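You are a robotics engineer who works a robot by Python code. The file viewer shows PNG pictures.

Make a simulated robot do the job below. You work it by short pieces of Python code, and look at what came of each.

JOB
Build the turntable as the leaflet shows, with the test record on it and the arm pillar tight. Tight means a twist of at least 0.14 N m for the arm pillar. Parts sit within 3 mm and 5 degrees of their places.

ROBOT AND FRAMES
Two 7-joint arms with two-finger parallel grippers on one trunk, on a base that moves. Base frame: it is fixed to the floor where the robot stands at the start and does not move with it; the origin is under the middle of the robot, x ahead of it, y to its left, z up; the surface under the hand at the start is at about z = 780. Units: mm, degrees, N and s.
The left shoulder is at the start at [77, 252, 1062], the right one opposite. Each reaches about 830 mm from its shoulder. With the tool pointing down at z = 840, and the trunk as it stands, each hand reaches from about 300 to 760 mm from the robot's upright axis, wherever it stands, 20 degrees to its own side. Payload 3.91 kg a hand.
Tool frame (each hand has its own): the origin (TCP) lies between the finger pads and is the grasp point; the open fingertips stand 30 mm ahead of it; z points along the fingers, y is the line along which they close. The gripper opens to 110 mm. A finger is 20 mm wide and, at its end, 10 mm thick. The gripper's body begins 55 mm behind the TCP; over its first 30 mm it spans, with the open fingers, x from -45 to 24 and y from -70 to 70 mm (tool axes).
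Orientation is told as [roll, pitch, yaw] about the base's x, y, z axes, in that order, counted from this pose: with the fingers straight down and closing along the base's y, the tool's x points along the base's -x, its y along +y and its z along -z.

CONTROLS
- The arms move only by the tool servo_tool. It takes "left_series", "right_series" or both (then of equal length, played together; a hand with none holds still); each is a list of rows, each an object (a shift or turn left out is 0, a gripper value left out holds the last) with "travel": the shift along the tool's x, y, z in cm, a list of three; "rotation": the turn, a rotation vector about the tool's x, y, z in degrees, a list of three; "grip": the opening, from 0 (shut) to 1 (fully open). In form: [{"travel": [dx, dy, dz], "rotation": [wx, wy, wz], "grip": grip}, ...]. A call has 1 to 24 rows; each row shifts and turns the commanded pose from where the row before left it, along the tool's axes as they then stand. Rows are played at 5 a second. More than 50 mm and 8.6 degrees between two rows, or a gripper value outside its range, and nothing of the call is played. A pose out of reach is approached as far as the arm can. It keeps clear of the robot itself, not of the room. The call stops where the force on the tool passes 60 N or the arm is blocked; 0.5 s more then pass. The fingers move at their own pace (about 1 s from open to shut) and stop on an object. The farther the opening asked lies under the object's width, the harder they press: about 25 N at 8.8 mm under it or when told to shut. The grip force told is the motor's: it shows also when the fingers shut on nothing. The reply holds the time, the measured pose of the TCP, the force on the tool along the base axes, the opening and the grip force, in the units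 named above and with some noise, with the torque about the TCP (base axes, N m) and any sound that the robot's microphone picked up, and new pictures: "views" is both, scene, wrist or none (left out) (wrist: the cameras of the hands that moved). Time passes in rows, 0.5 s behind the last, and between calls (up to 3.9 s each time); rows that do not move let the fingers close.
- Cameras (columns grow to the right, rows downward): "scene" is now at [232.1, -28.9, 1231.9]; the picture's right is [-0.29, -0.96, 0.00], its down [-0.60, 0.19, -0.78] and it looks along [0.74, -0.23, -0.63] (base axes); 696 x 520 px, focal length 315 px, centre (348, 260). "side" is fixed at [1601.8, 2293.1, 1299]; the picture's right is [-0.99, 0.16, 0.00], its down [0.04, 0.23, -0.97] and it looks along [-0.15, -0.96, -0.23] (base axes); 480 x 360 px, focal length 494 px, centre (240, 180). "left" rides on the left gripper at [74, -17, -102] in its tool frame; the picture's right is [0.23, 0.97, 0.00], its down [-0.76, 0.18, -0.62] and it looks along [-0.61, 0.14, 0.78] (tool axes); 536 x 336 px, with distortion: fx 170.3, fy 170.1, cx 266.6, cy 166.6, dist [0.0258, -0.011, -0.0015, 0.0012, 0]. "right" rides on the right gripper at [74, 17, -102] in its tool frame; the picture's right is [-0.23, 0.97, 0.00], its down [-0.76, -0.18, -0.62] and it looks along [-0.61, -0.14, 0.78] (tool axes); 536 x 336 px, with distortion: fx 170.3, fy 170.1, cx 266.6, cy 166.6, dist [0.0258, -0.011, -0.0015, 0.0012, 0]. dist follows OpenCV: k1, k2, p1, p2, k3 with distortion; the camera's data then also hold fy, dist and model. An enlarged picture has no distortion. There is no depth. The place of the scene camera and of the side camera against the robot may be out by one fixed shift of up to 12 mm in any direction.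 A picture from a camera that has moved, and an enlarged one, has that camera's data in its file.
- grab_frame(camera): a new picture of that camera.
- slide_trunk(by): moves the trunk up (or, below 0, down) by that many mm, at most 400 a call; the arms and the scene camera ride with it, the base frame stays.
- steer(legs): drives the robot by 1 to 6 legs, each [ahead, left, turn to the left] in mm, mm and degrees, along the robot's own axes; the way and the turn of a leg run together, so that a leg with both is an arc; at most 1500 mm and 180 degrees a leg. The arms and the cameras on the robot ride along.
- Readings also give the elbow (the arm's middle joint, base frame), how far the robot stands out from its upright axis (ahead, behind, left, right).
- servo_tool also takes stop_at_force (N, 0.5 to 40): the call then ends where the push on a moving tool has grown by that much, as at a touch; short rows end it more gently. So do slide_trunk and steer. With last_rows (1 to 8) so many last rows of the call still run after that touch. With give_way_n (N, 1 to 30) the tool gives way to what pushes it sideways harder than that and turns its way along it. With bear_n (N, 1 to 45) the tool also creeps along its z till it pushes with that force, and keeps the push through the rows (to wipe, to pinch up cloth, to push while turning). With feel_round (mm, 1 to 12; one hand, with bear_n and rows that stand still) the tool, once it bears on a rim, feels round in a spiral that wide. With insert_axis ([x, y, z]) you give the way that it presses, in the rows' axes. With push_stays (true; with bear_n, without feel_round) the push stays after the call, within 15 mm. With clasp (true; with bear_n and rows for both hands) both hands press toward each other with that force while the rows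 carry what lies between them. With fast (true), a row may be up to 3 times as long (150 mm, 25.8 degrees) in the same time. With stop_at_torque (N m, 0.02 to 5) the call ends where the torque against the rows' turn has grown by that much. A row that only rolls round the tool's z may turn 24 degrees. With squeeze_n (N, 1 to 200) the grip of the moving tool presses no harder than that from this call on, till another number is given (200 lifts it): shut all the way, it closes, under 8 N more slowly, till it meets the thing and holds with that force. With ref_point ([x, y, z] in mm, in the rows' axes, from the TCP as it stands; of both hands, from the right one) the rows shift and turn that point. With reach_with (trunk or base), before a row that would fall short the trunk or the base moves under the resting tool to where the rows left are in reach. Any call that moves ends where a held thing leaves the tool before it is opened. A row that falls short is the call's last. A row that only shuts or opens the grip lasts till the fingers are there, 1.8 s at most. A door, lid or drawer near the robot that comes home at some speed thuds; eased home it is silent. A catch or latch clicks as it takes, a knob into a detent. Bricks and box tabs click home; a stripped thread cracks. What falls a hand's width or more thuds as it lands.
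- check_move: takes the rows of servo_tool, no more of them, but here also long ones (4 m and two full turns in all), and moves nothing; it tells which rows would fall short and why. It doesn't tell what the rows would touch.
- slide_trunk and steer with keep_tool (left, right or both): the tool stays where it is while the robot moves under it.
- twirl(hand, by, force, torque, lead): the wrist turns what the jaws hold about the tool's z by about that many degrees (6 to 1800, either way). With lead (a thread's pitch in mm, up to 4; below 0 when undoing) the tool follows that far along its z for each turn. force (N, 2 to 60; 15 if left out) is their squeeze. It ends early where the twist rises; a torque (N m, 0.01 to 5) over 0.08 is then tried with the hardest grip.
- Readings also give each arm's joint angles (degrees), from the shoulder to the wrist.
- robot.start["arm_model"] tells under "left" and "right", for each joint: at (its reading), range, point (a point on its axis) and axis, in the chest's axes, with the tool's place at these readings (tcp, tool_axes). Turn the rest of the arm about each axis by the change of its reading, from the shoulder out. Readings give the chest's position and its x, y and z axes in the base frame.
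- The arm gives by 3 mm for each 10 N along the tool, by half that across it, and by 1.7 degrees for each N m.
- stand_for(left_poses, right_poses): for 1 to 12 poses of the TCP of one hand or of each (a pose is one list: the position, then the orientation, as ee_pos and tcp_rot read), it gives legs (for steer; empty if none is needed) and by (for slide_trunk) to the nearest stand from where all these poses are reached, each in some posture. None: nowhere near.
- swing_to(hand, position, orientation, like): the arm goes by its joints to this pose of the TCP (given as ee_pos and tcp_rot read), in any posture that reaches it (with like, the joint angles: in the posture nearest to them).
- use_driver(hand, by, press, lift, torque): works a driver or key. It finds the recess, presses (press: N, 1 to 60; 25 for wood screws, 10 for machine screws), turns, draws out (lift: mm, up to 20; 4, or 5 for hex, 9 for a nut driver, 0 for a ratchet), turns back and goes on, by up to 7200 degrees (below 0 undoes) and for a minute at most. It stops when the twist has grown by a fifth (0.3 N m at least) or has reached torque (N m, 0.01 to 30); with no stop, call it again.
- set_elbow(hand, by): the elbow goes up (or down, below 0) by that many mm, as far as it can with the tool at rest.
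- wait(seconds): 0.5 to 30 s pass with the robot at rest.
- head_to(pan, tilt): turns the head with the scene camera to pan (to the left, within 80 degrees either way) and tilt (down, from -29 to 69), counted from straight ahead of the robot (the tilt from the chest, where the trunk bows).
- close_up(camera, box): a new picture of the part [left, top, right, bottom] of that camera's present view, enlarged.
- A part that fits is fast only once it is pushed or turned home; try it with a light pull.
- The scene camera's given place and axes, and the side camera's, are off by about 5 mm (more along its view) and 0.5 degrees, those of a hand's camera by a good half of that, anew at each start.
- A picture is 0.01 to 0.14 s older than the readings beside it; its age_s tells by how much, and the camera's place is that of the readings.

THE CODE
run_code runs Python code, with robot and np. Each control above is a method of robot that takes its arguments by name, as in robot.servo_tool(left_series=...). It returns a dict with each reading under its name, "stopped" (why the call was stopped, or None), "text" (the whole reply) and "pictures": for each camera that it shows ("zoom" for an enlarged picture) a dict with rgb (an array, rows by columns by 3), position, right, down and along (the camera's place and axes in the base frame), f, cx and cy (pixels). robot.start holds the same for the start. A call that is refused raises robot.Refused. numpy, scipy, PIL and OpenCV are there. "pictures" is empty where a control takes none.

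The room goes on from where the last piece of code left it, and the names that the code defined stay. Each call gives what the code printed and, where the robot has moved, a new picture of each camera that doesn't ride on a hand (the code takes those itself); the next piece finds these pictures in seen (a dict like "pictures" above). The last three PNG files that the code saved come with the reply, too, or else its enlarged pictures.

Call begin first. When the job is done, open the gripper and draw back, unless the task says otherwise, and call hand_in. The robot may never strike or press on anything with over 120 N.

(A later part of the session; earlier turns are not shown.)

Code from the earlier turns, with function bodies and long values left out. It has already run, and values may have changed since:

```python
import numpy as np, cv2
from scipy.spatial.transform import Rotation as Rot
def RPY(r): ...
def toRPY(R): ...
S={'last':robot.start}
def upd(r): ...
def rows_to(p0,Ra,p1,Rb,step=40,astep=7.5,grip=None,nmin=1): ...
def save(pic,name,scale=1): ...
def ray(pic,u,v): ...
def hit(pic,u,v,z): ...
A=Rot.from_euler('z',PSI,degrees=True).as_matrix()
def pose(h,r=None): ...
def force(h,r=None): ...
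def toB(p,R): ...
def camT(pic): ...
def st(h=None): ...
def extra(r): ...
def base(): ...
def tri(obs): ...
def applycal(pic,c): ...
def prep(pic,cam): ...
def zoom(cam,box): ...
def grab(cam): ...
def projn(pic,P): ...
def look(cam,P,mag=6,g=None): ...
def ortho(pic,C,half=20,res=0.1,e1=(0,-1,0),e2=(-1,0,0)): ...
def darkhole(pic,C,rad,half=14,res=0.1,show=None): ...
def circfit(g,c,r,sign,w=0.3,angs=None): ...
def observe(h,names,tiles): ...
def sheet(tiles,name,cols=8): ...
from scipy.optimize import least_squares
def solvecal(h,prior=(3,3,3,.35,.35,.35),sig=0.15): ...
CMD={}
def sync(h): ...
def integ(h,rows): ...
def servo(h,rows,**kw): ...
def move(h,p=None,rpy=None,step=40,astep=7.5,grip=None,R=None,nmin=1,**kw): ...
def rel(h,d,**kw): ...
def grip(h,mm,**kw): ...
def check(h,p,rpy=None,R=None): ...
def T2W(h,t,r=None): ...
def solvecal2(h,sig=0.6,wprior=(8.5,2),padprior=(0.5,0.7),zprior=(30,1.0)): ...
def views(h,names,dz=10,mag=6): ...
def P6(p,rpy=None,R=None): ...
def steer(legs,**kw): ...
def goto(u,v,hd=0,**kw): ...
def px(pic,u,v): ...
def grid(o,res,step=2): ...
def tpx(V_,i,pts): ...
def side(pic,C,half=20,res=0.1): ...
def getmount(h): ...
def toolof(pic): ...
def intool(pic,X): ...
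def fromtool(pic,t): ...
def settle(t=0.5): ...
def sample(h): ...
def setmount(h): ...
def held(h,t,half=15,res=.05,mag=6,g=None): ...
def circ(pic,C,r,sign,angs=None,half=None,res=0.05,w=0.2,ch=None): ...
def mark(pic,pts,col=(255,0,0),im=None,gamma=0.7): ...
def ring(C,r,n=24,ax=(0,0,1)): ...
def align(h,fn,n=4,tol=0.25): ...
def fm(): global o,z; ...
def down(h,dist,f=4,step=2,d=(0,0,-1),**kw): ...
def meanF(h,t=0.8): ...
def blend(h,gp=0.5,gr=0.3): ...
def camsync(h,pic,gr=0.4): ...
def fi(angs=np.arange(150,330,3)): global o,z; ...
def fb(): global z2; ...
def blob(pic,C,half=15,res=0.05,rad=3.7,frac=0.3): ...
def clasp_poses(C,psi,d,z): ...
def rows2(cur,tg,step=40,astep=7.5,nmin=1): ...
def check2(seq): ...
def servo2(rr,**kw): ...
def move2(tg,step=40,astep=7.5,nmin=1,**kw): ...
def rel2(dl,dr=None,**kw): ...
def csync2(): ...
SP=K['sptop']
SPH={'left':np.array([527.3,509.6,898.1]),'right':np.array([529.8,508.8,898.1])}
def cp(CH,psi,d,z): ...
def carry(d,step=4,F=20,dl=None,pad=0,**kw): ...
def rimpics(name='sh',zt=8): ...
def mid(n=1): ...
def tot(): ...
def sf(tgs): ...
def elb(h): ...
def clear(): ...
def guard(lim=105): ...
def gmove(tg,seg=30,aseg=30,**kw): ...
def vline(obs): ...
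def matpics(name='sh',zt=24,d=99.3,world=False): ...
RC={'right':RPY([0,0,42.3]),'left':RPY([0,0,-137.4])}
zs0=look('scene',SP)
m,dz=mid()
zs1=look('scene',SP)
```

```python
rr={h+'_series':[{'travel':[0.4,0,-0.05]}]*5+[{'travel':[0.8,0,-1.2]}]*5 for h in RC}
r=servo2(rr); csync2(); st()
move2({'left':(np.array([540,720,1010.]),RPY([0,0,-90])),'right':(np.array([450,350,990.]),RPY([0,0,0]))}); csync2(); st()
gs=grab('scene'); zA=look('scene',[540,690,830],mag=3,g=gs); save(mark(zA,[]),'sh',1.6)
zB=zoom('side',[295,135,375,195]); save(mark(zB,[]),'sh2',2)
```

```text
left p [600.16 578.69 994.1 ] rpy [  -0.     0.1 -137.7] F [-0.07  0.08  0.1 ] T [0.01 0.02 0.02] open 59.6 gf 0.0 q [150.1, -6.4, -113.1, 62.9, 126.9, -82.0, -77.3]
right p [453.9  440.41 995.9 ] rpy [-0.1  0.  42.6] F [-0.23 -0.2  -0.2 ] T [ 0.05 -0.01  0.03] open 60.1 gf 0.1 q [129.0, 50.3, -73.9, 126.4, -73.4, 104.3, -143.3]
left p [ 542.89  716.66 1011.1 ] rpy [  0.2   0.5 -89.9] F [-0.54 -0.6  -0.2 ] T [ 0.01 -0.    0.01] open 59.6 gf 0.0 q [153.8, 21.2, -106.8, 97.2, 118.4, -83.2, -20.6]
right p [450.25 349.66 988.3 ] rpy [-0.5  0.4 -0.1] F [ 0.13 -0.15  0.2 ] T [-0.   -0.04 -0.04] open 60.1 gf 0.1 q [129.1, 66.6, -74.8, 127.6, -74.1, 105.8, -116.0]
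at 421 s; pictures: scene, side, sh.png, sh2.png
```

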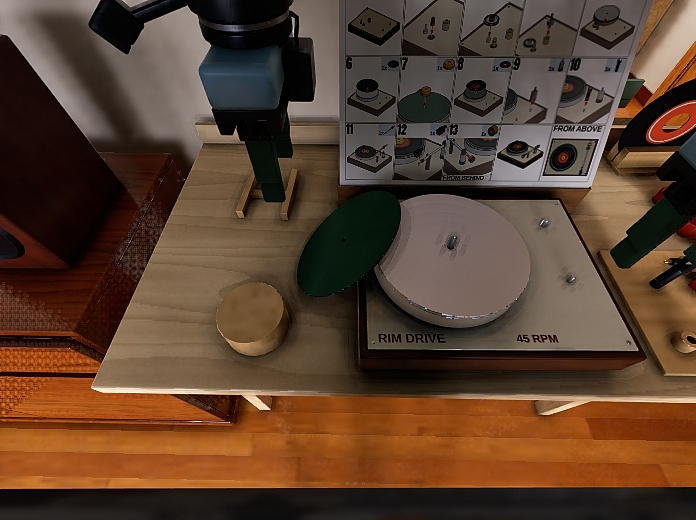

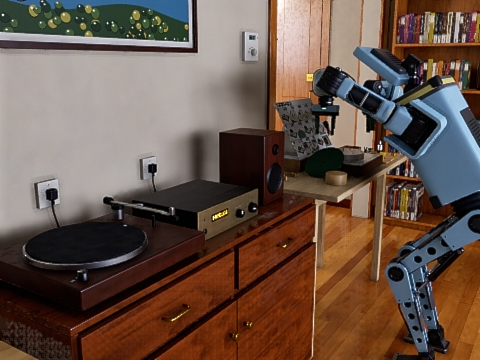

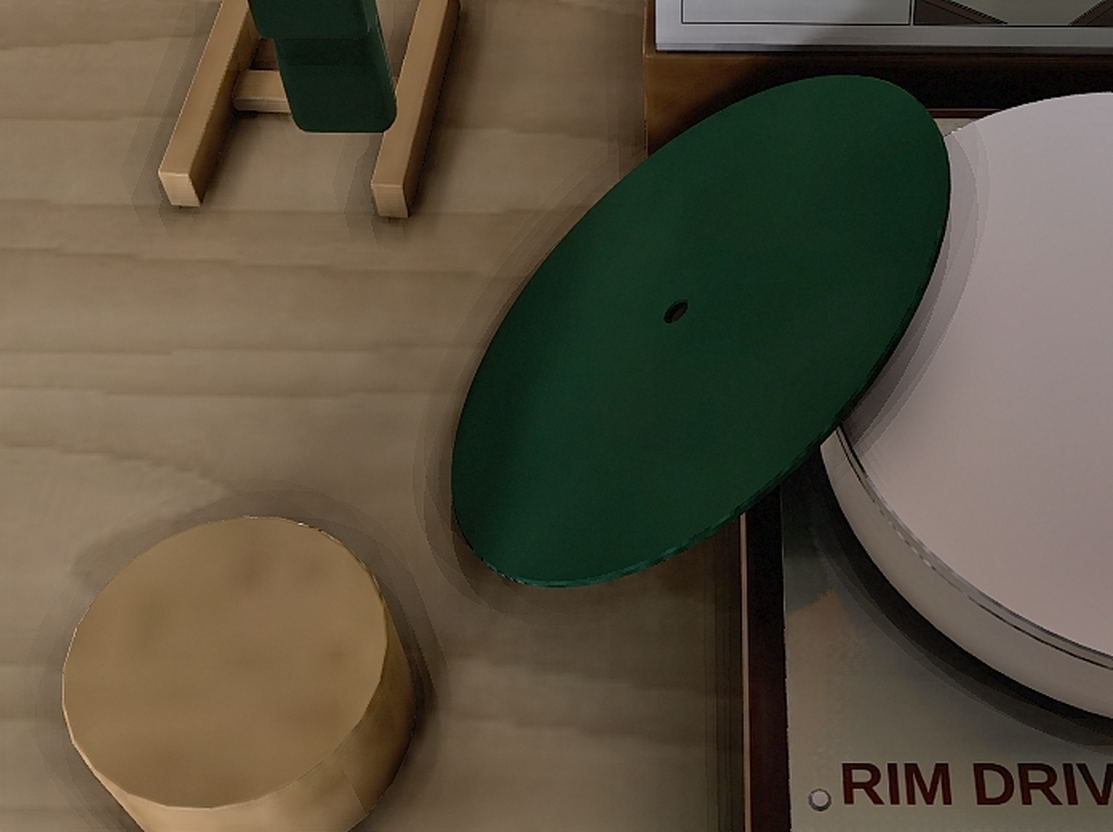

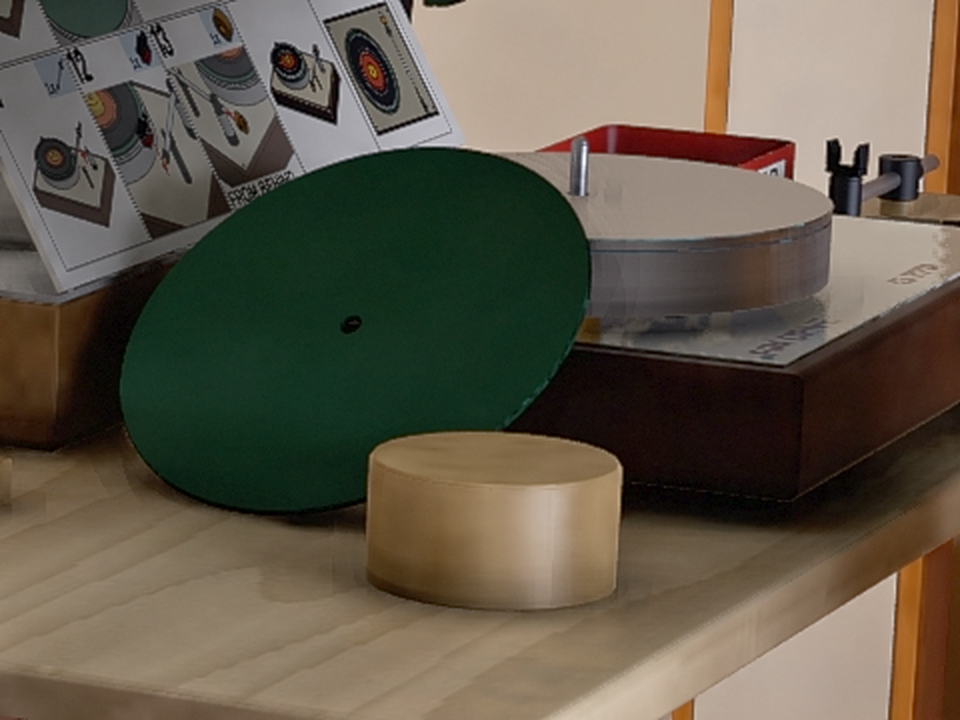

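```python
def greenmask(pic):
    f=cv2.GaussianBlur(pic['rgb'].astype(np.float32),(0,0),1.0)
    return ((f[...,1]>f[...,0]*1.35+2)&(f[...,1]>f[...,2]*1.05)).astype(np.uint8)
def outline(pic,seed):
    m=greenmask(pic); k,lab,stt,cen=cv2.connectedComponentsWithStats(m)
    i=1+np.argmax(stt[1:,4]); c=max(cv2.findContours((lab==i).astype(np.uint8),cv2.RETR_EXTERNAL,cv2.CHAIN_APPROX_NONE)[0],key=len)[:,0,:].astype(float)+0.5
    H,W=m.shape; c=c[(c[:,0]>3)&(c[:,0]<W-3)&(c[:,1]>3)&(c[:,1]<H-3)]
    return c[::max(1,len(c)//150)]
def rays(pic,uv):
    d=pic['along']+np.outer((uv[:,0]-pic['cx'])/pic['f'],pic['right'])+np.outer((uv[:,1]-pic['cy'])/pic['f'],pic['down']); return d
def fitdisc(data,C0,n0,r,fixr=True):
    n0=np.array(n0,float)/np.linalg.norm(n0); e1=np.cross(n0,[0.3,0.1,1]);e1/=np.linalg.norm(e1);e2=np.cross(n0,e1)
    def un(x): n=n0+x[3]*e1+x[4]*e2; return x[:3],n/np.linalg.norm(n),(r if fixr else x[5])
    def res(x):
        C,n,rr=un(x);out=[]
        for pic,uv,w in data:
            d=rays(pic,uv);t=((C-pic['position'])@n)/(d@n);P=pic['position']+d*t[:,None];out+=list(w*(np.linalg.norm(P-C,axis=1)-rr))
        return np.array(out)
    s=least_squares(res,np.r_[C0,0,0,r],loss='cauchy',f_scale=0.7); return (*un(s.x),np.median(np.abs(s.fun)))
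C0,e=tri([(zA,676/1.6,311/1.6),(zB,351/2,324/2)]); print(C0,e)
grip('left',110)
LV=[];tiles=[]
for p,rpy in [([560,690,990],[0,0,-90]),([560,680,990],[0,0,-20]),([590,680,990],[0,0,-150])]:
    gmove({'left':(np.array(p,float),RPY(rpy))}); settle(); g=grab('left'); z=look('left',C0,g=g,mag=2); zh=look('left',C0,g=g); camsync('left',z); LV.append((z,zh)); tiles.append(cv2.resize(mark(z,[]),(536,336)))
tiles+=[cv2.resize(mark(zh,[],gamma=.5),(536,336)) for z,zh in LV]
sheet(tiles,'sh',3)
```

```text
[567.87 653.62 847.34] [0.76, 0.76]
clear 234 [ 425.57  967.92 1211.1 ]
clear 251 [ 423.42  952.27 1222.4 ]
clear 201 [ 445.58  954.97 1165.  ]
at 434 s; pictures: scene, side, sh.png
```

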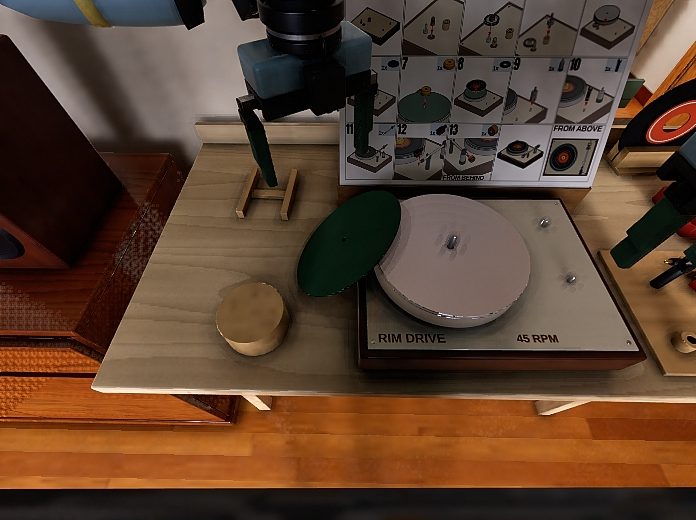

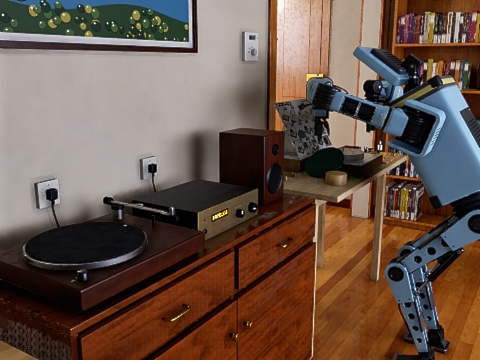

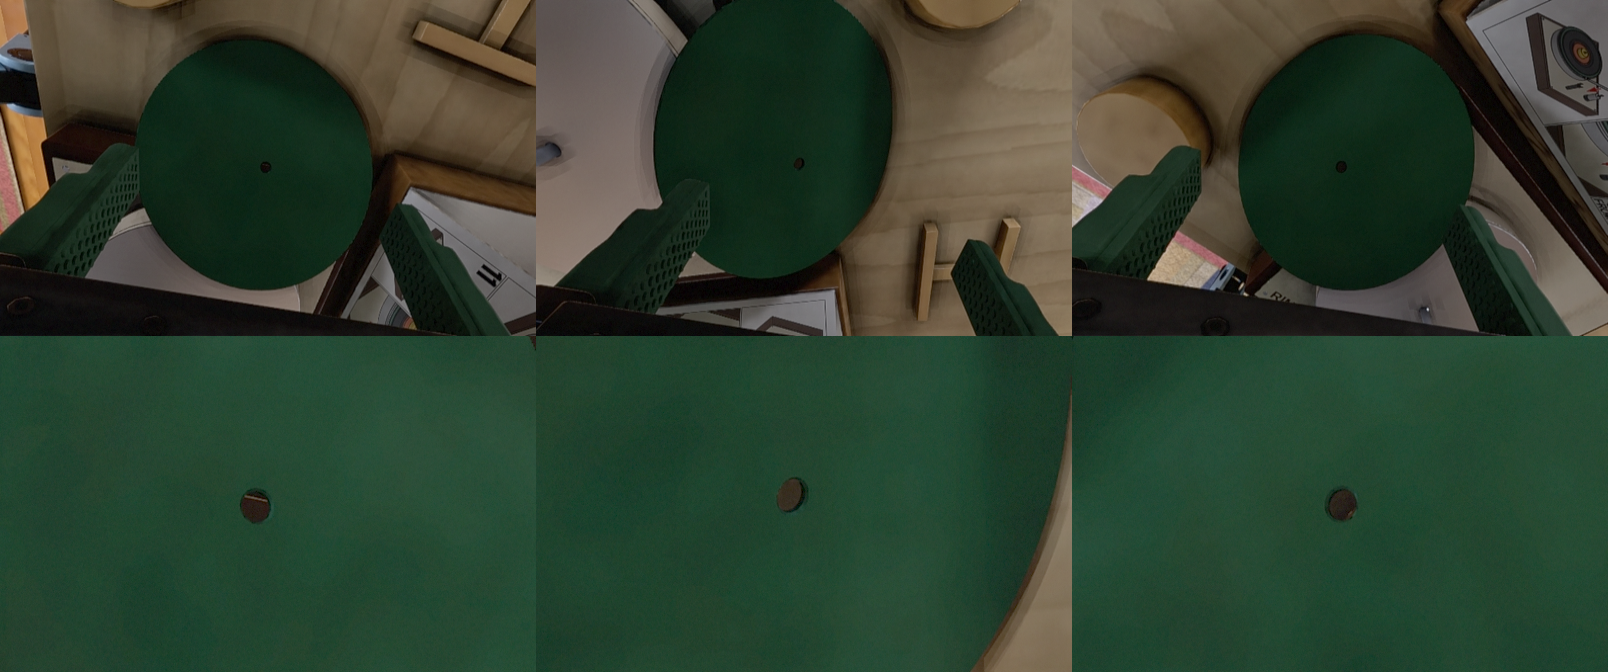

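```python
Ch,e=tri([px(LV[0][1],256,506-336),px(LV[1][1],792-536,494.5-336),px(LV[2][1],1341-1072,504-336)]); print(Ch,e)
def keep(pic,uv,C,n,r,tol=7):
    d=rays(pic,uv);t=((C-pic['position'])@n)/(d@n);P=pic['position']+d*t[:,None]; return uv[np.abs(np.linalg.norm(P-C,axis=1)-r)<tol]
n0=np.array([0.25,0.62,0.74]); n0/=np.linalg.norm(n0)
data=[(z,outline(z,None),1.0) for z,zh in LV]
C,n,r_,e=fitdisc(data,Ch,n0,95,False); print(C,n,r_,e)
data=[(z,keep(z,uv,C,n,r_,3),1.0) for z,uv,w in data]
C,n,r_,e=fitdisc(data,C,n,95,False); print(C,n,r_,e,np.degrees(np.arccos(n[2])),np.degrees(np.arctan2(n[1],n[0])))
print(fitdisc([(zA,outline(zA,None),1)],C,n,r_))
MC,MN,MR=C,n,r_
sheet([cv2.resize(mark(z,ring(C,r_,60,ax=n)),(536,336)) for z in [LV[0][0],LV[1][0],LV[2][0]]],'sh',3)
up=np.array([0,0,1.])-n*n[2]; up/=np.linalg.norm(up); hz=np.cross(up,n); print(up,hz)
for a in range(-90,91,15):
    d=up*np.cos(np.radians(a))+hz*np.sin(np.radians(a)); P=C+d*r_; print(a,P,'r from spindle',np.linalg.norm((P-SPH['left'])[:2]).round(1),d)
```

```text
[565.88 650.69 843.58] [0.6, 0.5, 0.9]
[565.67 650.33 842.2 ] [0.13 0.63 0.76] 95.014172543691 0.9116389701221408
[565.65 650.33 842.07] [0.13 0.63 0.76] 95.00901388524946 0.4460560531855009 40.22455396017317 78.20061835645225
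(array([565.11, 652.46, 848.5 ]), array([0.14, 0.63, 0.77]), np.float64(95.00901388524946), np.float64(0.22534240073463252))
[-0.16 -0.75  0.65] [-0.98  0.2  -0.  ]
-90 [658.66 630.9  842.07] r from spindle 178.8 [ 0.98 -0.2   0.  ]
-75 [651.65 613.18 857.95] r from spindle 161.8 [ 0.91 -0.39  0.17]
-60 [638.78 598.   872.75] r from spindle 142.3 [ 0.77 -0.55  0.32]
-45 [620.93 586.38 885.46] r from spindle 121.1 [ 0.58 -0.67  0.46]
-30 [599.31 579.12 895.21] r from spindle 100.1 [ 0.35 -0.75  0.56]
-15 [575.4  576.71 901.33] r from spindle 82.6 [ 0.1  -0.77  0.62]
0 [550.82 579.32 903.43] r from spindle 73.6 [-0.16 -0.75  0.65]
15 [527.26 586.77 901.33] r from spindle 77.2 [-0.4  -0.67  0.62]
30 [506.31 598.55 895.21] r from spindle 91.4 [-0.62 -0.55  0.56]
45 [489.4  613.86 885.46] r from spindle 110.9 [-0.8  -0.38  0.46]
60 [477.7  631.65 872.75] r from spindle 131.7 [-0.93 -0.2   0.32]
75 [471.98 650.72 857.95] r from spindle 151.6 [-0.99  0.    0.17]
90 [472.65 669.76 842.07] r from spindle 169.2 [-0.98  0.2   0.  ]
at 434 s; pictures: sh.png
```

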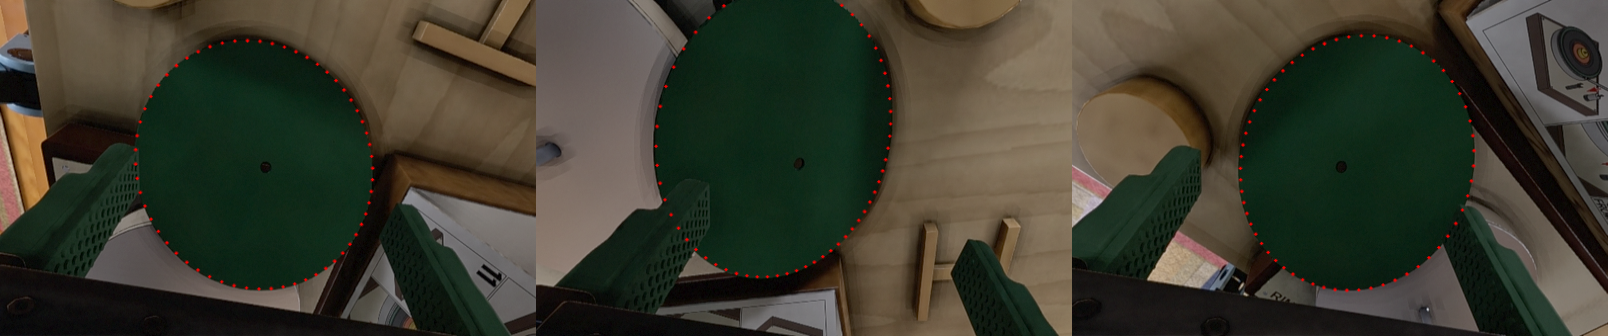

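```python
def boxpts(x0,x1,y0,y1,z0,z1,s=5):
    xs,ys,zs=[np.linspace(a,b,max(2,int(abs(b-a)/s)+1)) for a,b in((x0,x1),(y0,y1),(z0,z1))]
    P=np.stack(np.meshgrid(xs,ys,zs,indexing='ij'),-1); m=np.ones(P.shape[:3],bool); m[1:-1,1:-1,1:-1]=False; return P[m]
def gripmodel(h,g):
    parts={}
    parts['fing']=np.vstack([boxpts(-10,10,s*g/2,s*(g/2+11),5,30.6,2.5) for s in(-1,1)]+[boxpts(-11,11,s*g/2,s*(g/2+19),-55,5,4) for s in(-1,1)])
    parts['body']=np.vstack([boxpts(-45,24,-66,66,-85,-55),boxpts(-45,32,-64,64,-130,-85)])
    a=np.linspace(0,2*np.pi,24);parts['wrist']=np.array([[58*np.cos(t),58*np.sin(t),z] for t in a for z in range(-250,-129,20)])
    cy=17 if h=='right' else -17; parts['cam']=boxpts(52,102,cy-28,cy+28,-135,-85)
    return parts
def sdbox(P,lo,hi):
    q=np.maximum(np.array(lo)-P,P-np.array(hi)); return np.linalg.norm(np.maximum(q,0),axis=1)+np.minimum(q.max(1),0)
def sdcyl(P,c,r,z0,z1):
    q=np.c_[np.hypot(P[:,0]-c[0],P[:,1]-c[1])-r,np.maximum(z0-P[:,2],P[:,2]-z1)]; return np.linalg.norm(np.maximum(q,0),axis=1)+np.minimum(q.max(1),0)
ln=np.array([-266,0,150.]);ln/=np.linalg.norm(ln)
OBST={'platter':lambda P:sdcyl(P,[528.5,509],100.5,845,876.5),'spindle':lambda P:sdcyl(P,[528.5,509],4,870,899),
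 'plinth':lambda P:sdbox(P,[388,285,780],[665,633,839]),'table':lambda P:sdbox(P,[361,-75,750],[895,980,780]),
 'riser':lambda P:sdcyl(P,[459.5,773],46,780,825),'stand':lambda P:sdbox(P,[682,235,780],[895,667,844]),
 'leaflet':lambda P:np.maximum((P-[686,0,846])@ln,sdbox(P,[682,238,840],[895,668,1112])),'hrack':lambda P:sdbox(P,[655,750,780],[790,840,800])}
def clearance(h,p,R,g,skip=()):
    best={}
    for k,pts in gripmodel(h,g).items():
        W=p+pts@R.T; d=[(float(f(W).min()),n) for n,f in OBST.items() if n not in skip]; best[k]=min(d)
    return {k:(round(v[0],1),v[1]) for k,v in best.items()}
def pinch(C,n,d,r,depth,sy):
    zt=-d; yt=sy*n; R=np.c_[np.cross(yt,zt),yt,zt]; return C+d*(r-depth+30.6),R
MCm=np.array([565.7,650.4,842.3])
for a in range(-15,91,15):
    d=up*np.cos(np.radians(a))+hz*np.sin(np.radians(a))
    for sy in(1,-1):
        p,R=pinch(MCm,MN,d,95,16,sy); print(a,sy,p.round(),clearance('left',p,R,13))
```

```text
-15 1 [577. 565. 911.] {'fing': (0.0, 'platter'), 'body': (10.6, 'platter'), 'wrist': (70.4, 'platter'), 'cam': (51.5, 'spindle')}
-15 -1 [577. 565. 911.] {'fing': (0.0, 'platter'), 'body': (14.1, 'platter'), 'wrist': (70.0, 'platter'), 'cam': (46.4, 'leaflet')}
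0 1 [549. 568. 913.] {'fing': (3.5, 'platter'), 'body': (13.6, 'spindle'), 'wrist': (76.3, 'platter'), 'cam': (57.1, 'platter')}
0 -1 [549. 568. 913.] {'fing': (3.5, 'platter'), 'body': (13.6, 'spindle'), 'wrist': (76.3, 'platter'), 'cam': (82.7, 'spindle')}
15 1 [521. 577. 911.] {'fing': (0.0, 'platter'), 'body': (14.1, 'platter'), 'wrist': (69.9, 'platter'), 'cam': (42.4, 'platter')}
15 -1 [521. 577. 911.] {'fing': (0.0, 'platter'), 'body': (10.6, 'platter'), 'wrist': (70.3, 'platter'), 'cam': (66.2, 'spindle')}
30 1 [497. 591. 904.] {'fing': (-5.8, 'platter'), 'body': (-0.3, 'platter'), 'wrist': (60.3, 'platter'), 'cam': (41.8, 'platter')}
30 -1 [497. 591. 904.] {'fing': (-5.8, 'platter'), 'body': (-0.4, 'platter'), 'wrist': (59.8, 'platter'), 'cam': (72.5, 'spindle')}
45 1 [478. 608. 892.] {'fing': (-4.9, 'platter'), 'body': (-1.0, 'platter'), 'wrist': (65.9, 'platter'), 'cam': (35.9, 'plinth')}
45 -1 [478. 608. 892.] {'fing': (-4.9, 'platter'), 'body': (-0.9, 'platter'), 'wrist': (66.5, 'platter'), 'cam': (70.0, 'platter')}
60 1 [464. 629. 878.] {'fing': (9.9, 'plinth'), 'body': (-7.4, 'plinth'), 'wrist': (63.5, 'plinth'), 'cam': (27.0, 'plinth')}
60 -1 [464. 629. 878.] {'fing': (9.9, 'plinth'), 'body': (-7.2, 'plinth'), 'wrist': (63.3, 'plinth'), 'cam': (62.2, 'platter')}
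75 1 [458. 651. 861.] {'fing': (2.7, 'plinth'), 'body': (-8.4, 'plinth'), 'wrist': (61.2, 'table'), 'cam': (3.0, 'table')}
75 -1 [458. 651. 861.] {'fing': (2.7, 'plinth'), 'body': (-8.5, 'plinth'), 'wrist': (61.2, 'table'), 'cam': (60.7, 'plinth')}
90 1 [458. 673. 842.] {'fing': (14.4, 'plinth'), 'body': (-7.2, 'table'), 'wrist': (27.1, 'table'), 'cam': (-14.7, 'table')}
90 -1 [458. 673. 842.] {'fing': (14.4, 'plinth'), 'body': (-13.7, 'table'), 'wrist': (26.7, 'table'), 'cam': (38.0, 'plinth')}
at 434 s; pictures: none, as the robot has not moved
```

```python
gmove({'left':(np.array([430,860,1010.]),RPY([0,0,-60]))},seg=60)
MCr=MCm+[2.4,-1.0,0]
def checkseq(h,seq):
    cur=CMD[h]; rows=[]
    for t in seq: rows+=rows_to(*cur,*t,150,30); cur=t
    r=robot.check_move(**{h+'_series':rows}); print(len(rows),r['text']); return r
def front(sy,tilt=0,yaw=0,depth=16,r=95,zc=888,C=(529.8,508.8)):
    Q=Rot.from_euler('yz',[tilt,yaw],degrees=True).as_matrix()
    return pinch(np.array([C[0],C[1],zc]),Q@[0,0,1.],Q@[-1.,0,0],r,depth,sy)
for sy in(1,-1):
    p,R=pinch(MCr,MN,up,95,16,sy); print(sy,toRPY(R))
    checkseq('right',[(p-R[:,2]*50,R),(p,R),(p+[0,0,120],R)])
    pf,Rf=front(sy,3); print(pf,clearance('right',pf,Rf,3))
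    sf([{'right':(pf,Rf)},{'right':(pf+[0,0,50],Rf)},{'right':(pf+[-50,0,0],Rf)}])
    sf([{'right':(pf,Rf)},{'right':(pf+[0,0,50],Rf)},{'right':(p,R)},{'right':(p+[0,0,120],R)}])
```

```text
clear 231 [ 328.22 1147.9  1171.7 ]
1 [ 49.78   0.   -11.8 ]
4 every row is in reach
[420.35 508.8  893.74] {'fing': (3.2, 'platter'), 'body': (25.6, 'plinth'), 'wrist': (96.6, 'table'), 'cam': (71.7, 'plinth')}
legs: [[-150.0, 0.0, 0.0]] by: 0.0 (np.float64(56.72707546671622), np.float64(643.977925793263), 0.6000000000000014)
legs: [[-75.0, 75.0, 0.0]] by: 100.0 (np.float64(56.72707546671622), np.float64(643.977925793263), 0.6000000000000014)
-1 [-49.78   0.   168.2 ]
8 right hand would fall short: row 3, 4, 5, 6, 7, 8 (row 3: joint 1, 7 at its end (1 is at the shoulder); short by 8.0 mm and 7.0 degrees; another posture of the arm reaches the last pose; with reach_with the robot looks for a place from which the rows are in reach)
[420.35 508.8  893.74] {'fing': (3.2, 'platter'), 'body': (25.6, 'plinth'), 'wrist': (96.6, 'table'), 'cam': (56.7, 'plinth')}
legs: [] by: 100.0 (np.float64(56.72707546671622), np.float64(643.977925793263), 0.6000000000000014)
legs: [] by: 100.0 (np.float64(56.72707546671622), np.float64(643.977925793263), 0.6000000000000014)
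at 440 s; pictures: scene, side
```

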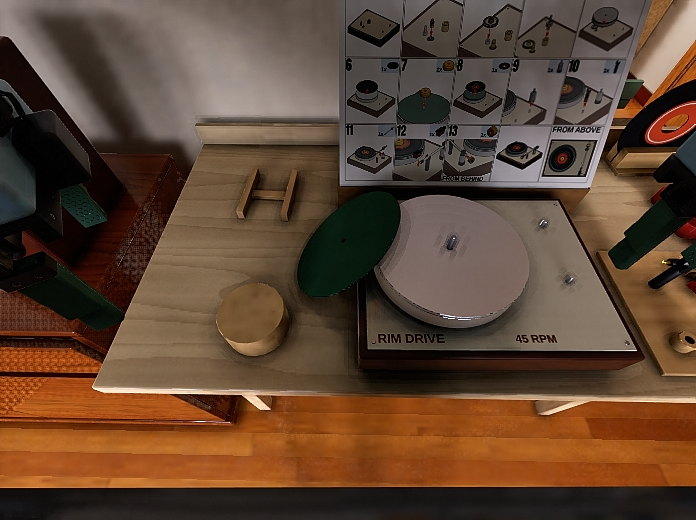

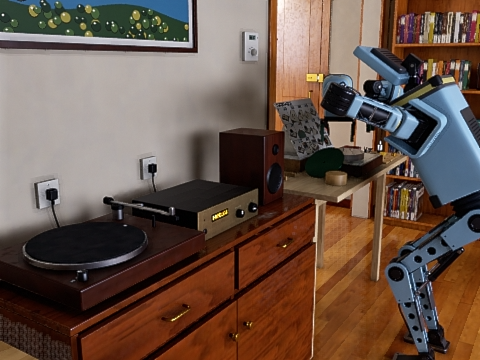

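```python
pg,Rg=pinch(MCr,MN,up,95,16,1)
move('right',pg-Rg[:,2]*50+[0,0,40],R=Rg,grip=14/110); settle(); camsync('right',grab('right'))
move('right',pg-Rg[:,2]*45,R=Rg,step=15); settle(); g=grab('right'); camsync('right',g); st('right')
z=look('right',MCr+up*60,g=g,mag=3)
print(intool(z,MCr+up*95))
save(mark(z,ring(MCr,95,120,ax=MN)),'sh',2.5)
```

```text
right p [541.41 533.18 941.2 ] rpy [ 49.7   0.  -11.7] F [ 0.23  0.2  -0.2 ] T [-0.02 -0.02 -0.02] open 13.4 gf 0.1 q [107.4, 55.6, -72.4, 119.4, -79.3, 51.2, -110.0]
[-0.7   3.6  61.09]
at 444 s; pictures: scene, side, sh.png
```

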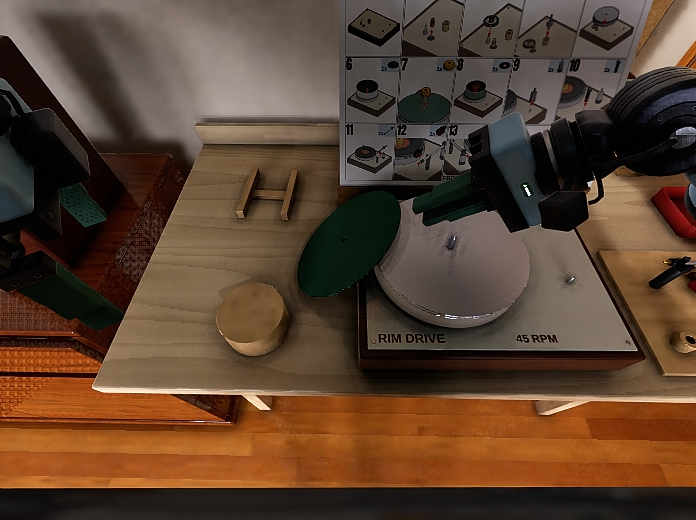

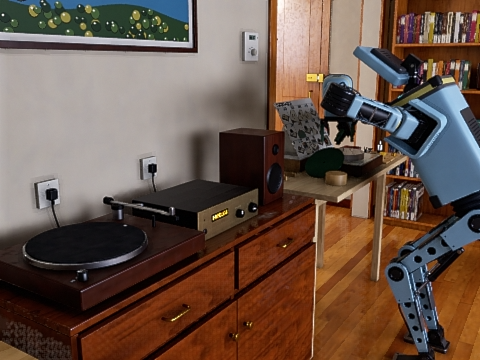

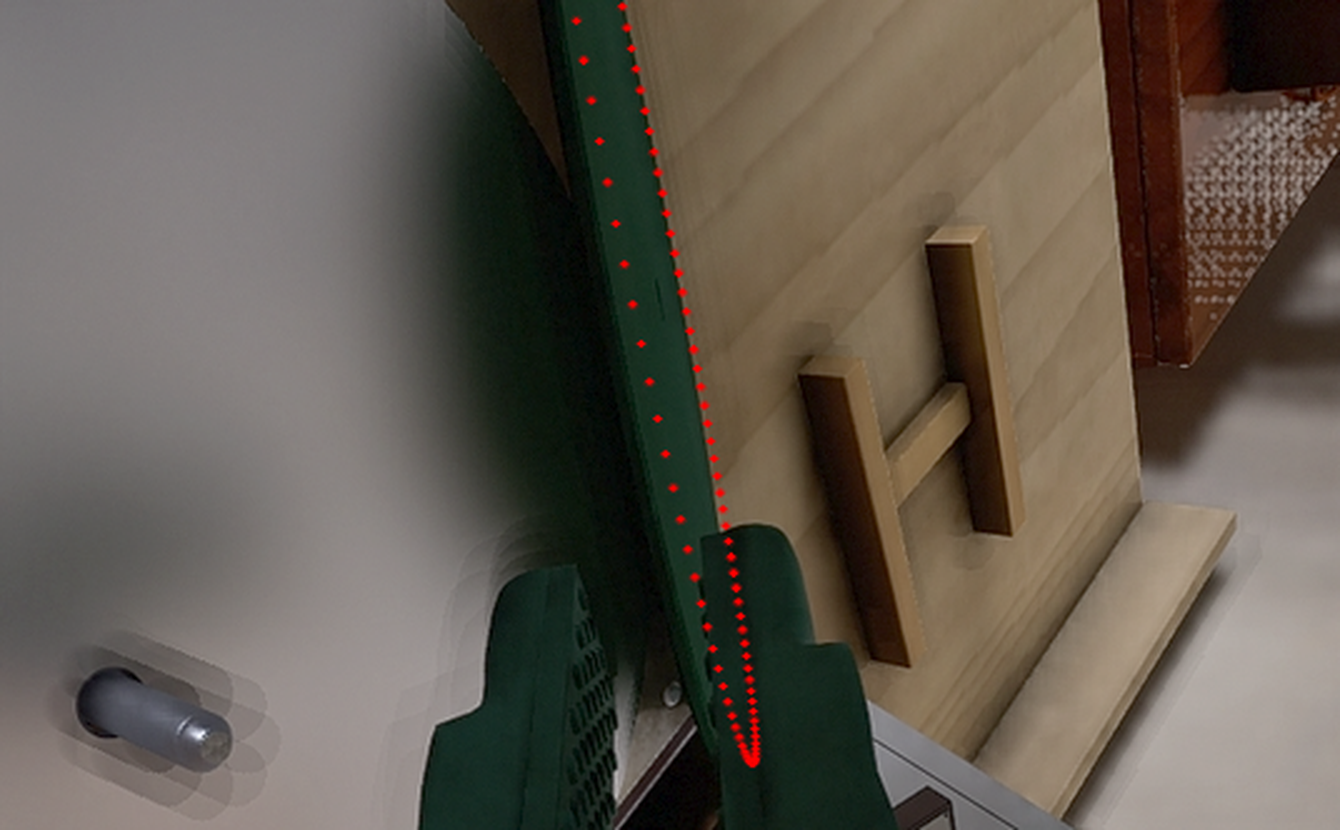

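```python
def trel(h,t,**kw): return rel(h,CMD[h][1]@np.array(t,float),**kw)
trel('right',[-0.7,1.2,25],step=5,stop_at_force=2.5); settle(); g=grab('right'); st('right')
z=look('right',fromtool(g,[0,0,32]),g=g,mag=5)
pts=[fromtool(z,[x_,y_,131-np.sqrt(95**2-x_**2)]) for x_ in np.arange(-10,50,4) for y_ in(0,)]
save(mark(z,pts,gamma=.5),'sh',2.5); save(mark(zoom('side',[315,130,375,175]),[]),'sh2',2)
```

```text
right p [547.95 552.78 927.1 ] rpy [ 49.7   0.  -11.7] F [-0.28  0.02 -1.  ] T [ 0.01 -0.02  0.  ] open 13.4 gf 0.2 q [106.8, 52.2, -75.0, 117.8, -82.9, 49.0, -108.3]
at 447 s; pictures: scene, side, sh.png, sh2.png
```

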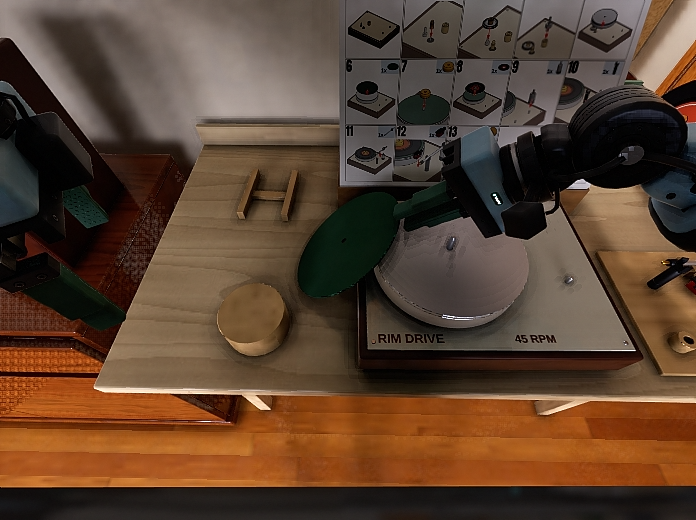

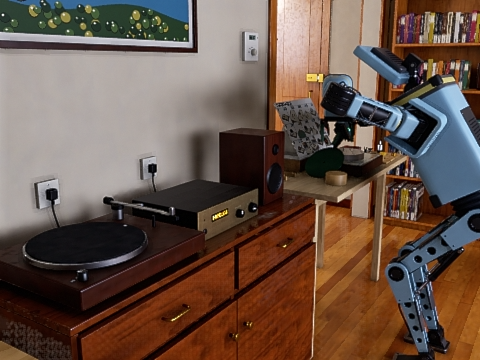

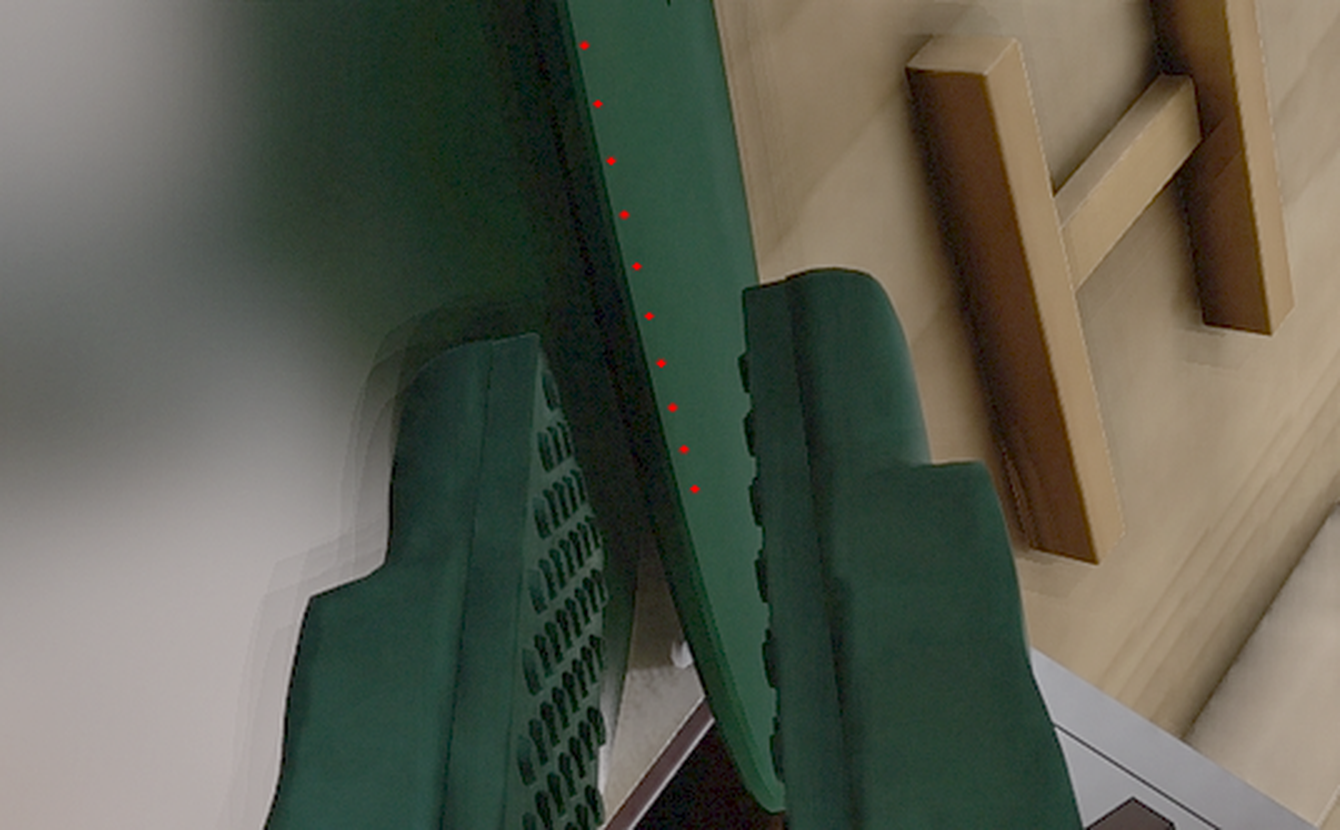

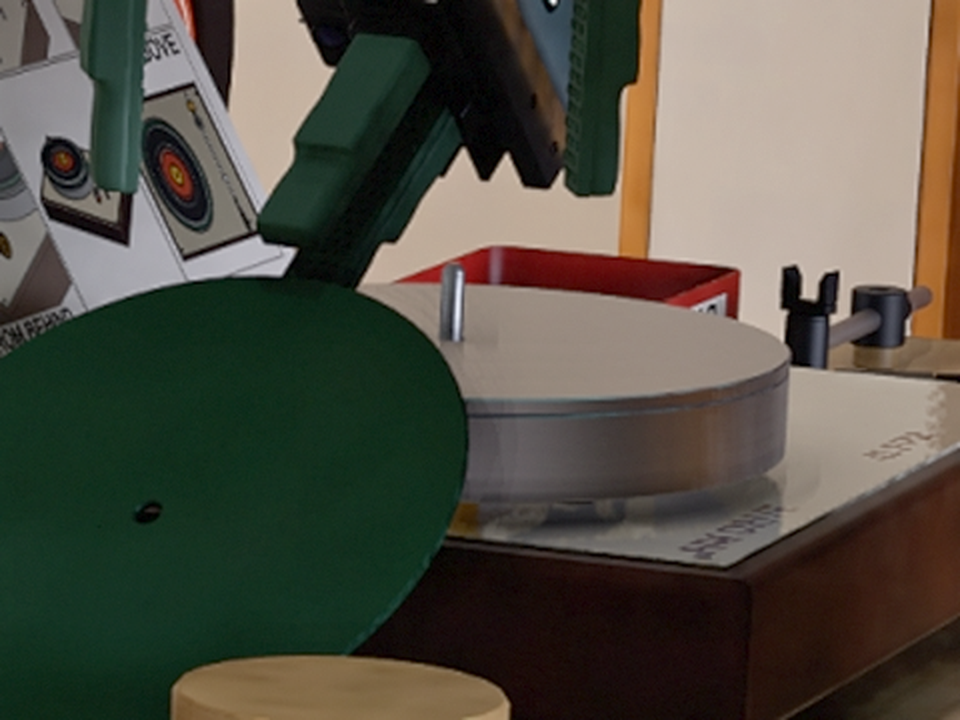

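```python
r=trel('right',[0,0,21],step=3,stop_at_force=2.5); st('right')
if not r['stopped']:
    grip('right',0,squeeze_n=200); print(meanF('right')); st('right')
    rel('right',[0,0,20],step=4); print(meanF('right')); st('right')
g=grab('right'); z=look('right',fromtool(g,[0,0,60]),g=g,mag=3); p,R=toolof(z)
save(mark(z,ring(fromtool(z,[0,0,110]),95,120,ax=R[:,1]),gamma=.5),'sh',2.5)
```

```text
right p [549.15 567.87 914.5 ] rpy [ 49.7   0.  -11.7] F [ 1.02 -0.57  0.7 ] T [-0.02  0.02 -0.02] open 13.4 gf 0.1 q [105.9, 49.7, -76.0, 117.0, -85.9, 47.8, -106.5]
[-0.02 -0.23 -0.36]
right p [549.15 567.87 914.5 ] rpy [ 49.7   0.  -11.7] F [0.5  0.04 0.  ] T [ 0.01 -0.01 -0.01] open 2.6 gf 24.6 q [105.9, 49.7, -76.0, 117.0, -85.9, 47.8, -106.5]
[ 0.12 -0.08 -0.97]
right p [550.41 567.64 931.7 ] rpy [ 49.7   0.  -11.7] F [ 0.37  0.19 -0.5 ] T [-0.09 -0.01  0.01] open 2.6 gf 24.9 q [107.5, 49.6, -74.6, 116.8, -84.0, 49.7, -106.0]
at 452 s; pictures: scene, side, sh.png
```

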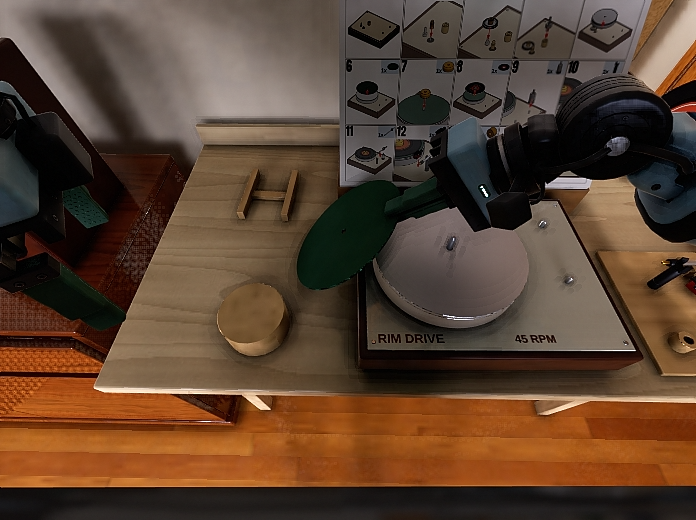

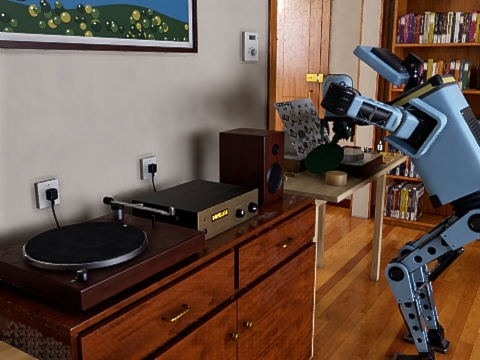

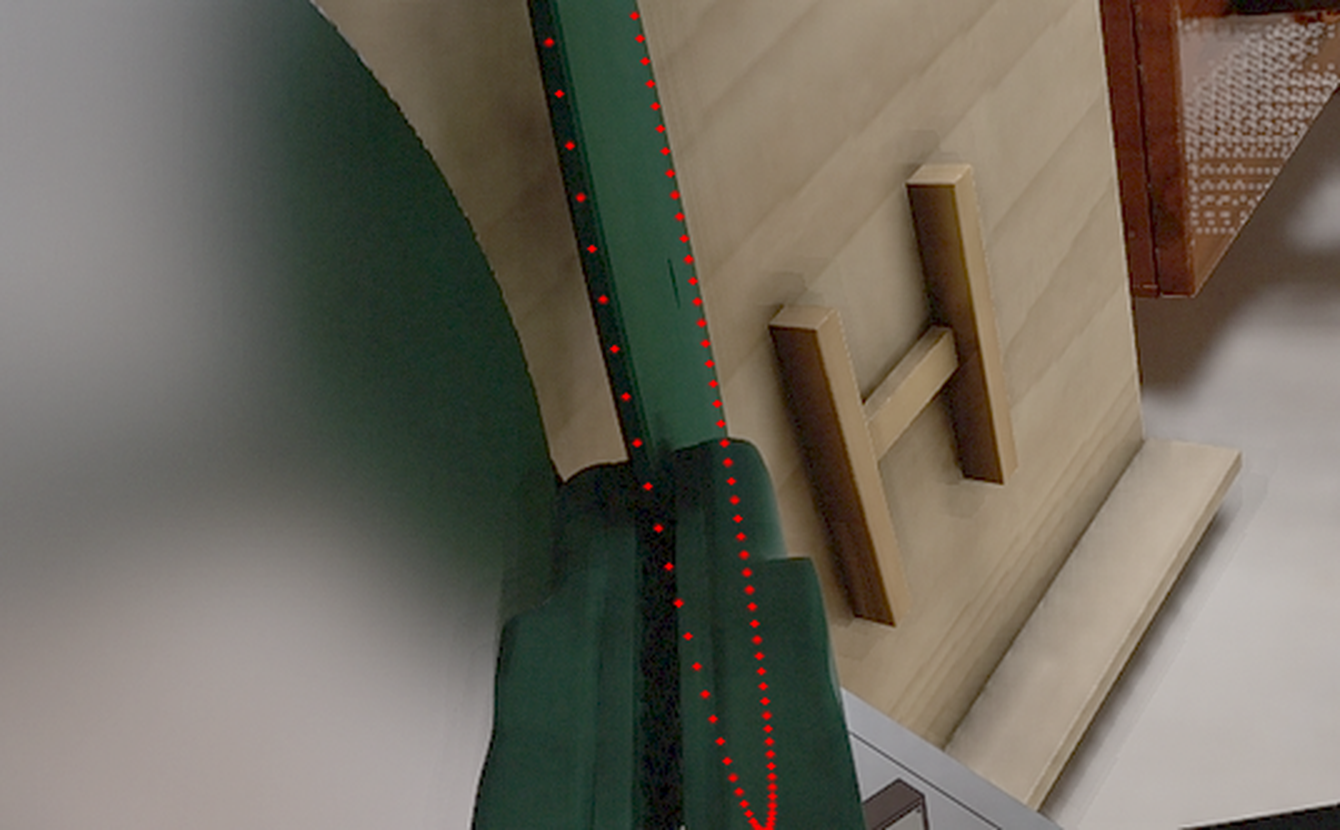

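```python
rel('right',[0,0,105],step=12); st('right')
goto(-130,660); st('right')
pf,Rf=front(1,0,zc=960,C=(490,509)); print(pf)
checkseq('right',[(pf,Rf),front(1,3,zc=915),front(1,3,zc=888),front(1,3,zc=888,C=(480,509))])
```

```text
right p [ 551.35  568.99 1039.  ] rpy [ 49.7   0.  -11.7] F [ 0.08 -0.86 -1.9 ] T [-0.1  -0.01 -0.02] open 2.6 gf 24.9 q [118.7, 47.4, -68.6, 114.4, -74.8, 59.2, -101.4]
base [-127.2   657.41   -0.1 ]
right p [ 366.32  579.73 1038.3 ] rpy [ 49.7   0.2 -12.3] F [ 0.4  -0.31 -1.2 ] T [-0.08  0.01 -0.01] open 2.6 gf 25.2 q [118.6, 47.5, -68.7, 114.5, -74.9, 59.2, -101.4]
[380.4 509.  960. ]
6 right hand would fall short: row 3, 4, 5, 6 (row 3: joint 4, 5 at its end (1 is at the shoulder); short by 37.0 mm and 31.0 degrees; another posture of the arm reaches the last pose; with reach_with the robot looks for a place from which the rows are in reach)
at 457 s; pictures: scene, side
```

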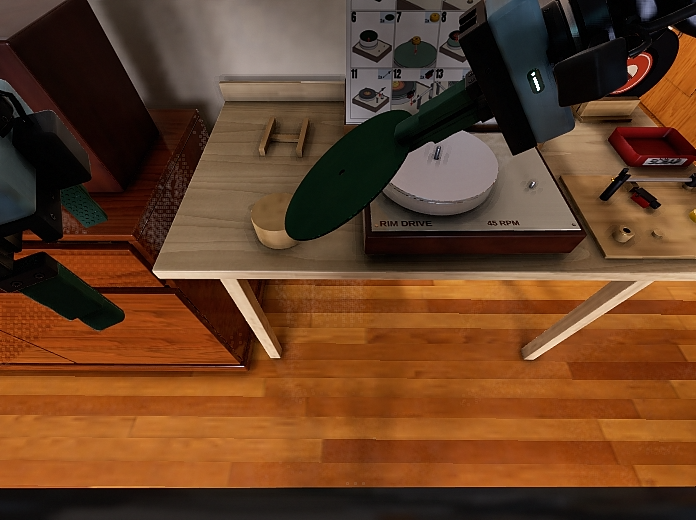

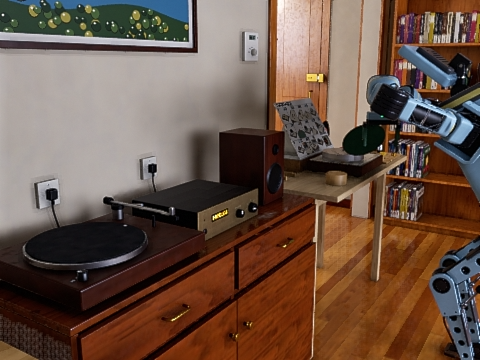

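```python
AM=robot.start['arm_model']
def fk(h,q):
    m=AM[h];R=np.eye(3);t=np.zeros(3);pts=[]
    for i in range(7):
        a=np.array(m['axis'][i]);a/=np.linalg.norm(a);c=np.array(m['point'][i]); pts.append(R@c+t)
        Ri=Rot.from_rotvec(a*np.radians(q[i]-m['at'][i])).as_matrix()
        t=R@(c-Ri@c)+t;R=R@Ri
    return R@np.array(m['tcp'])+t,R@np.array(m['tool_axes']).T,pts
def chest(b=None):
    r=S['last'];c=A.T@np.array(r['chest position']);Rc=A.T@np.array(r['chest axes']).T
    if b is None: return c,Rc
    u,v,hd=base();Q=Rot.from_euler('z',b[2]-hd,degrees=True).as_matrix()
    return Q@(c-[u,v,0])+[b[0],b[1],0],Q@Rc
def ik(h,p,R,q0,b=None,w=0.02):
    c,Rc=chest(b);pl=Rc.T@(np.array(p)-c);Rl=Rc.T@R;rg=np.array(AM[h]['range'])
    def res(q):
        pp,RR,_=fk(h,q);return np.r_[pp-pl,200*Rot.from_matrix(RR.T@Rl).as_rotvec(),w*(q-q0)]
    s=least_squares(res,np.clip(q0,rg[:,0]+.1,rg[:,1]-.1),bounds=(rg[:,0],rg[:,1]),max_nfev=60)
    return s.x,np.linalg.norm(s.fun[:6]),Rc@fk(h,s.x)[2][3]+c
def track(h,seq,b=None,q=None,start=None):
    q=np.array(S['last'][h+'_joint angles']) if q is None else np.array(q)
    c,Rc=chest(b);pp,RR,_=fk(h,q);cur=(Rc@pp+c,Rc@RR)
    for t in seq:
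        rv=Rot.from_matrix(cur[1].T@t[1]).as_rotvec();n=max(1,int(np.linalg.norm(rv)/0.25),int(np.linalg.norm(t[0]-cur[0])/60));worst=0
        for i in range(1,n+1):
            q,e,el=ik(h,cur[0]+(t[0]-cur[0])*i/n,cur[1]@Rot.from_rotvec(rv*i/n).as_matrix(),q,b);worst=max(worst,e)
        print('  q',q.round(),'err',round(worst,1),'elbow',el.round());cur=t
    return q
c,Rc=chest();pp,RR,_=fk('right',S['last']['right_joint angles']);print(Rc@pp+c,toRPY(Rc@RR),pose('right')[0])
for b,yw in [((-127,657,0),0),((-127,760,0),10),((-100,800,-25),10),((-60,830,-35),10),((-60,830,-35),0),((-20,860,-45),10)]:
    print(b,yw); track('right',[front(1,0,yw,zc=960),front(1,3,yw,zc=888)],b)
```

```text
[ 364.2   579.84 1037.89] [ 49.62   0.13 -12.32] [ 366.32  579.73 1038.3 ]
(-127, 657, 0) 0
  q [  33.  -23.    0.  131. -164.   41. -125.] err 40.9 elbow [-14. 538. 761.]
  q [  27.  -23.   -0.  126. -164.   33. -126.] err 31.3 elbow [-46. 538. 759.]
(-127, 760, 0) 10
  q [  37.   22.    0.  133. -164.   46.  -79.] err 0.0 elbow [  8. 386. 763.]
  q [  31.   20.   -0.  128. -164.   38.  -83.] err 0.0 elbow [-28. 400. 753.]
(-100, 800, -25) 10
  q [  64.   24.  -36.  115. -164.   36.  -67.] err 0.0 elbow [-18. 358. 814.]
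  q [  57.   22.  -35.  111. -164.   30.  -72.] err 0.0 elbow [-41. 376. 793.]
(-60, 830, -35) 10
  q [  71.   24.  -45.  112. -158.   30.  -66.] err 0.0 elbow [-33. 366. 835.]
  q [  66.   24.  -48.  107. -160.   25.  -68.] err 0.0 elbow [-51. 376. 819.]
(-60, 830, -35) 0
  q [  50.   -9.  -22.  116. -164.   47. -102.] err 0.1 elbow [ -2. 560. 763.]
  q [  45.   -5.  -23.  111. -162.   40. -104.] err 0.0 elbow [-33. 560. 751.]
(-20, 860, -45) 10
  q [  76.   21.  -52.  107. -146.   25.  -75.] err 0.0 elbow [-47. 394. 850.]
  q [  72.   22.  -55.  103. -147.   20.  -77.] err 0.0 elbow [-61. 402. 836.]
at 457 s; pictures: none, as the robot has not moved
```

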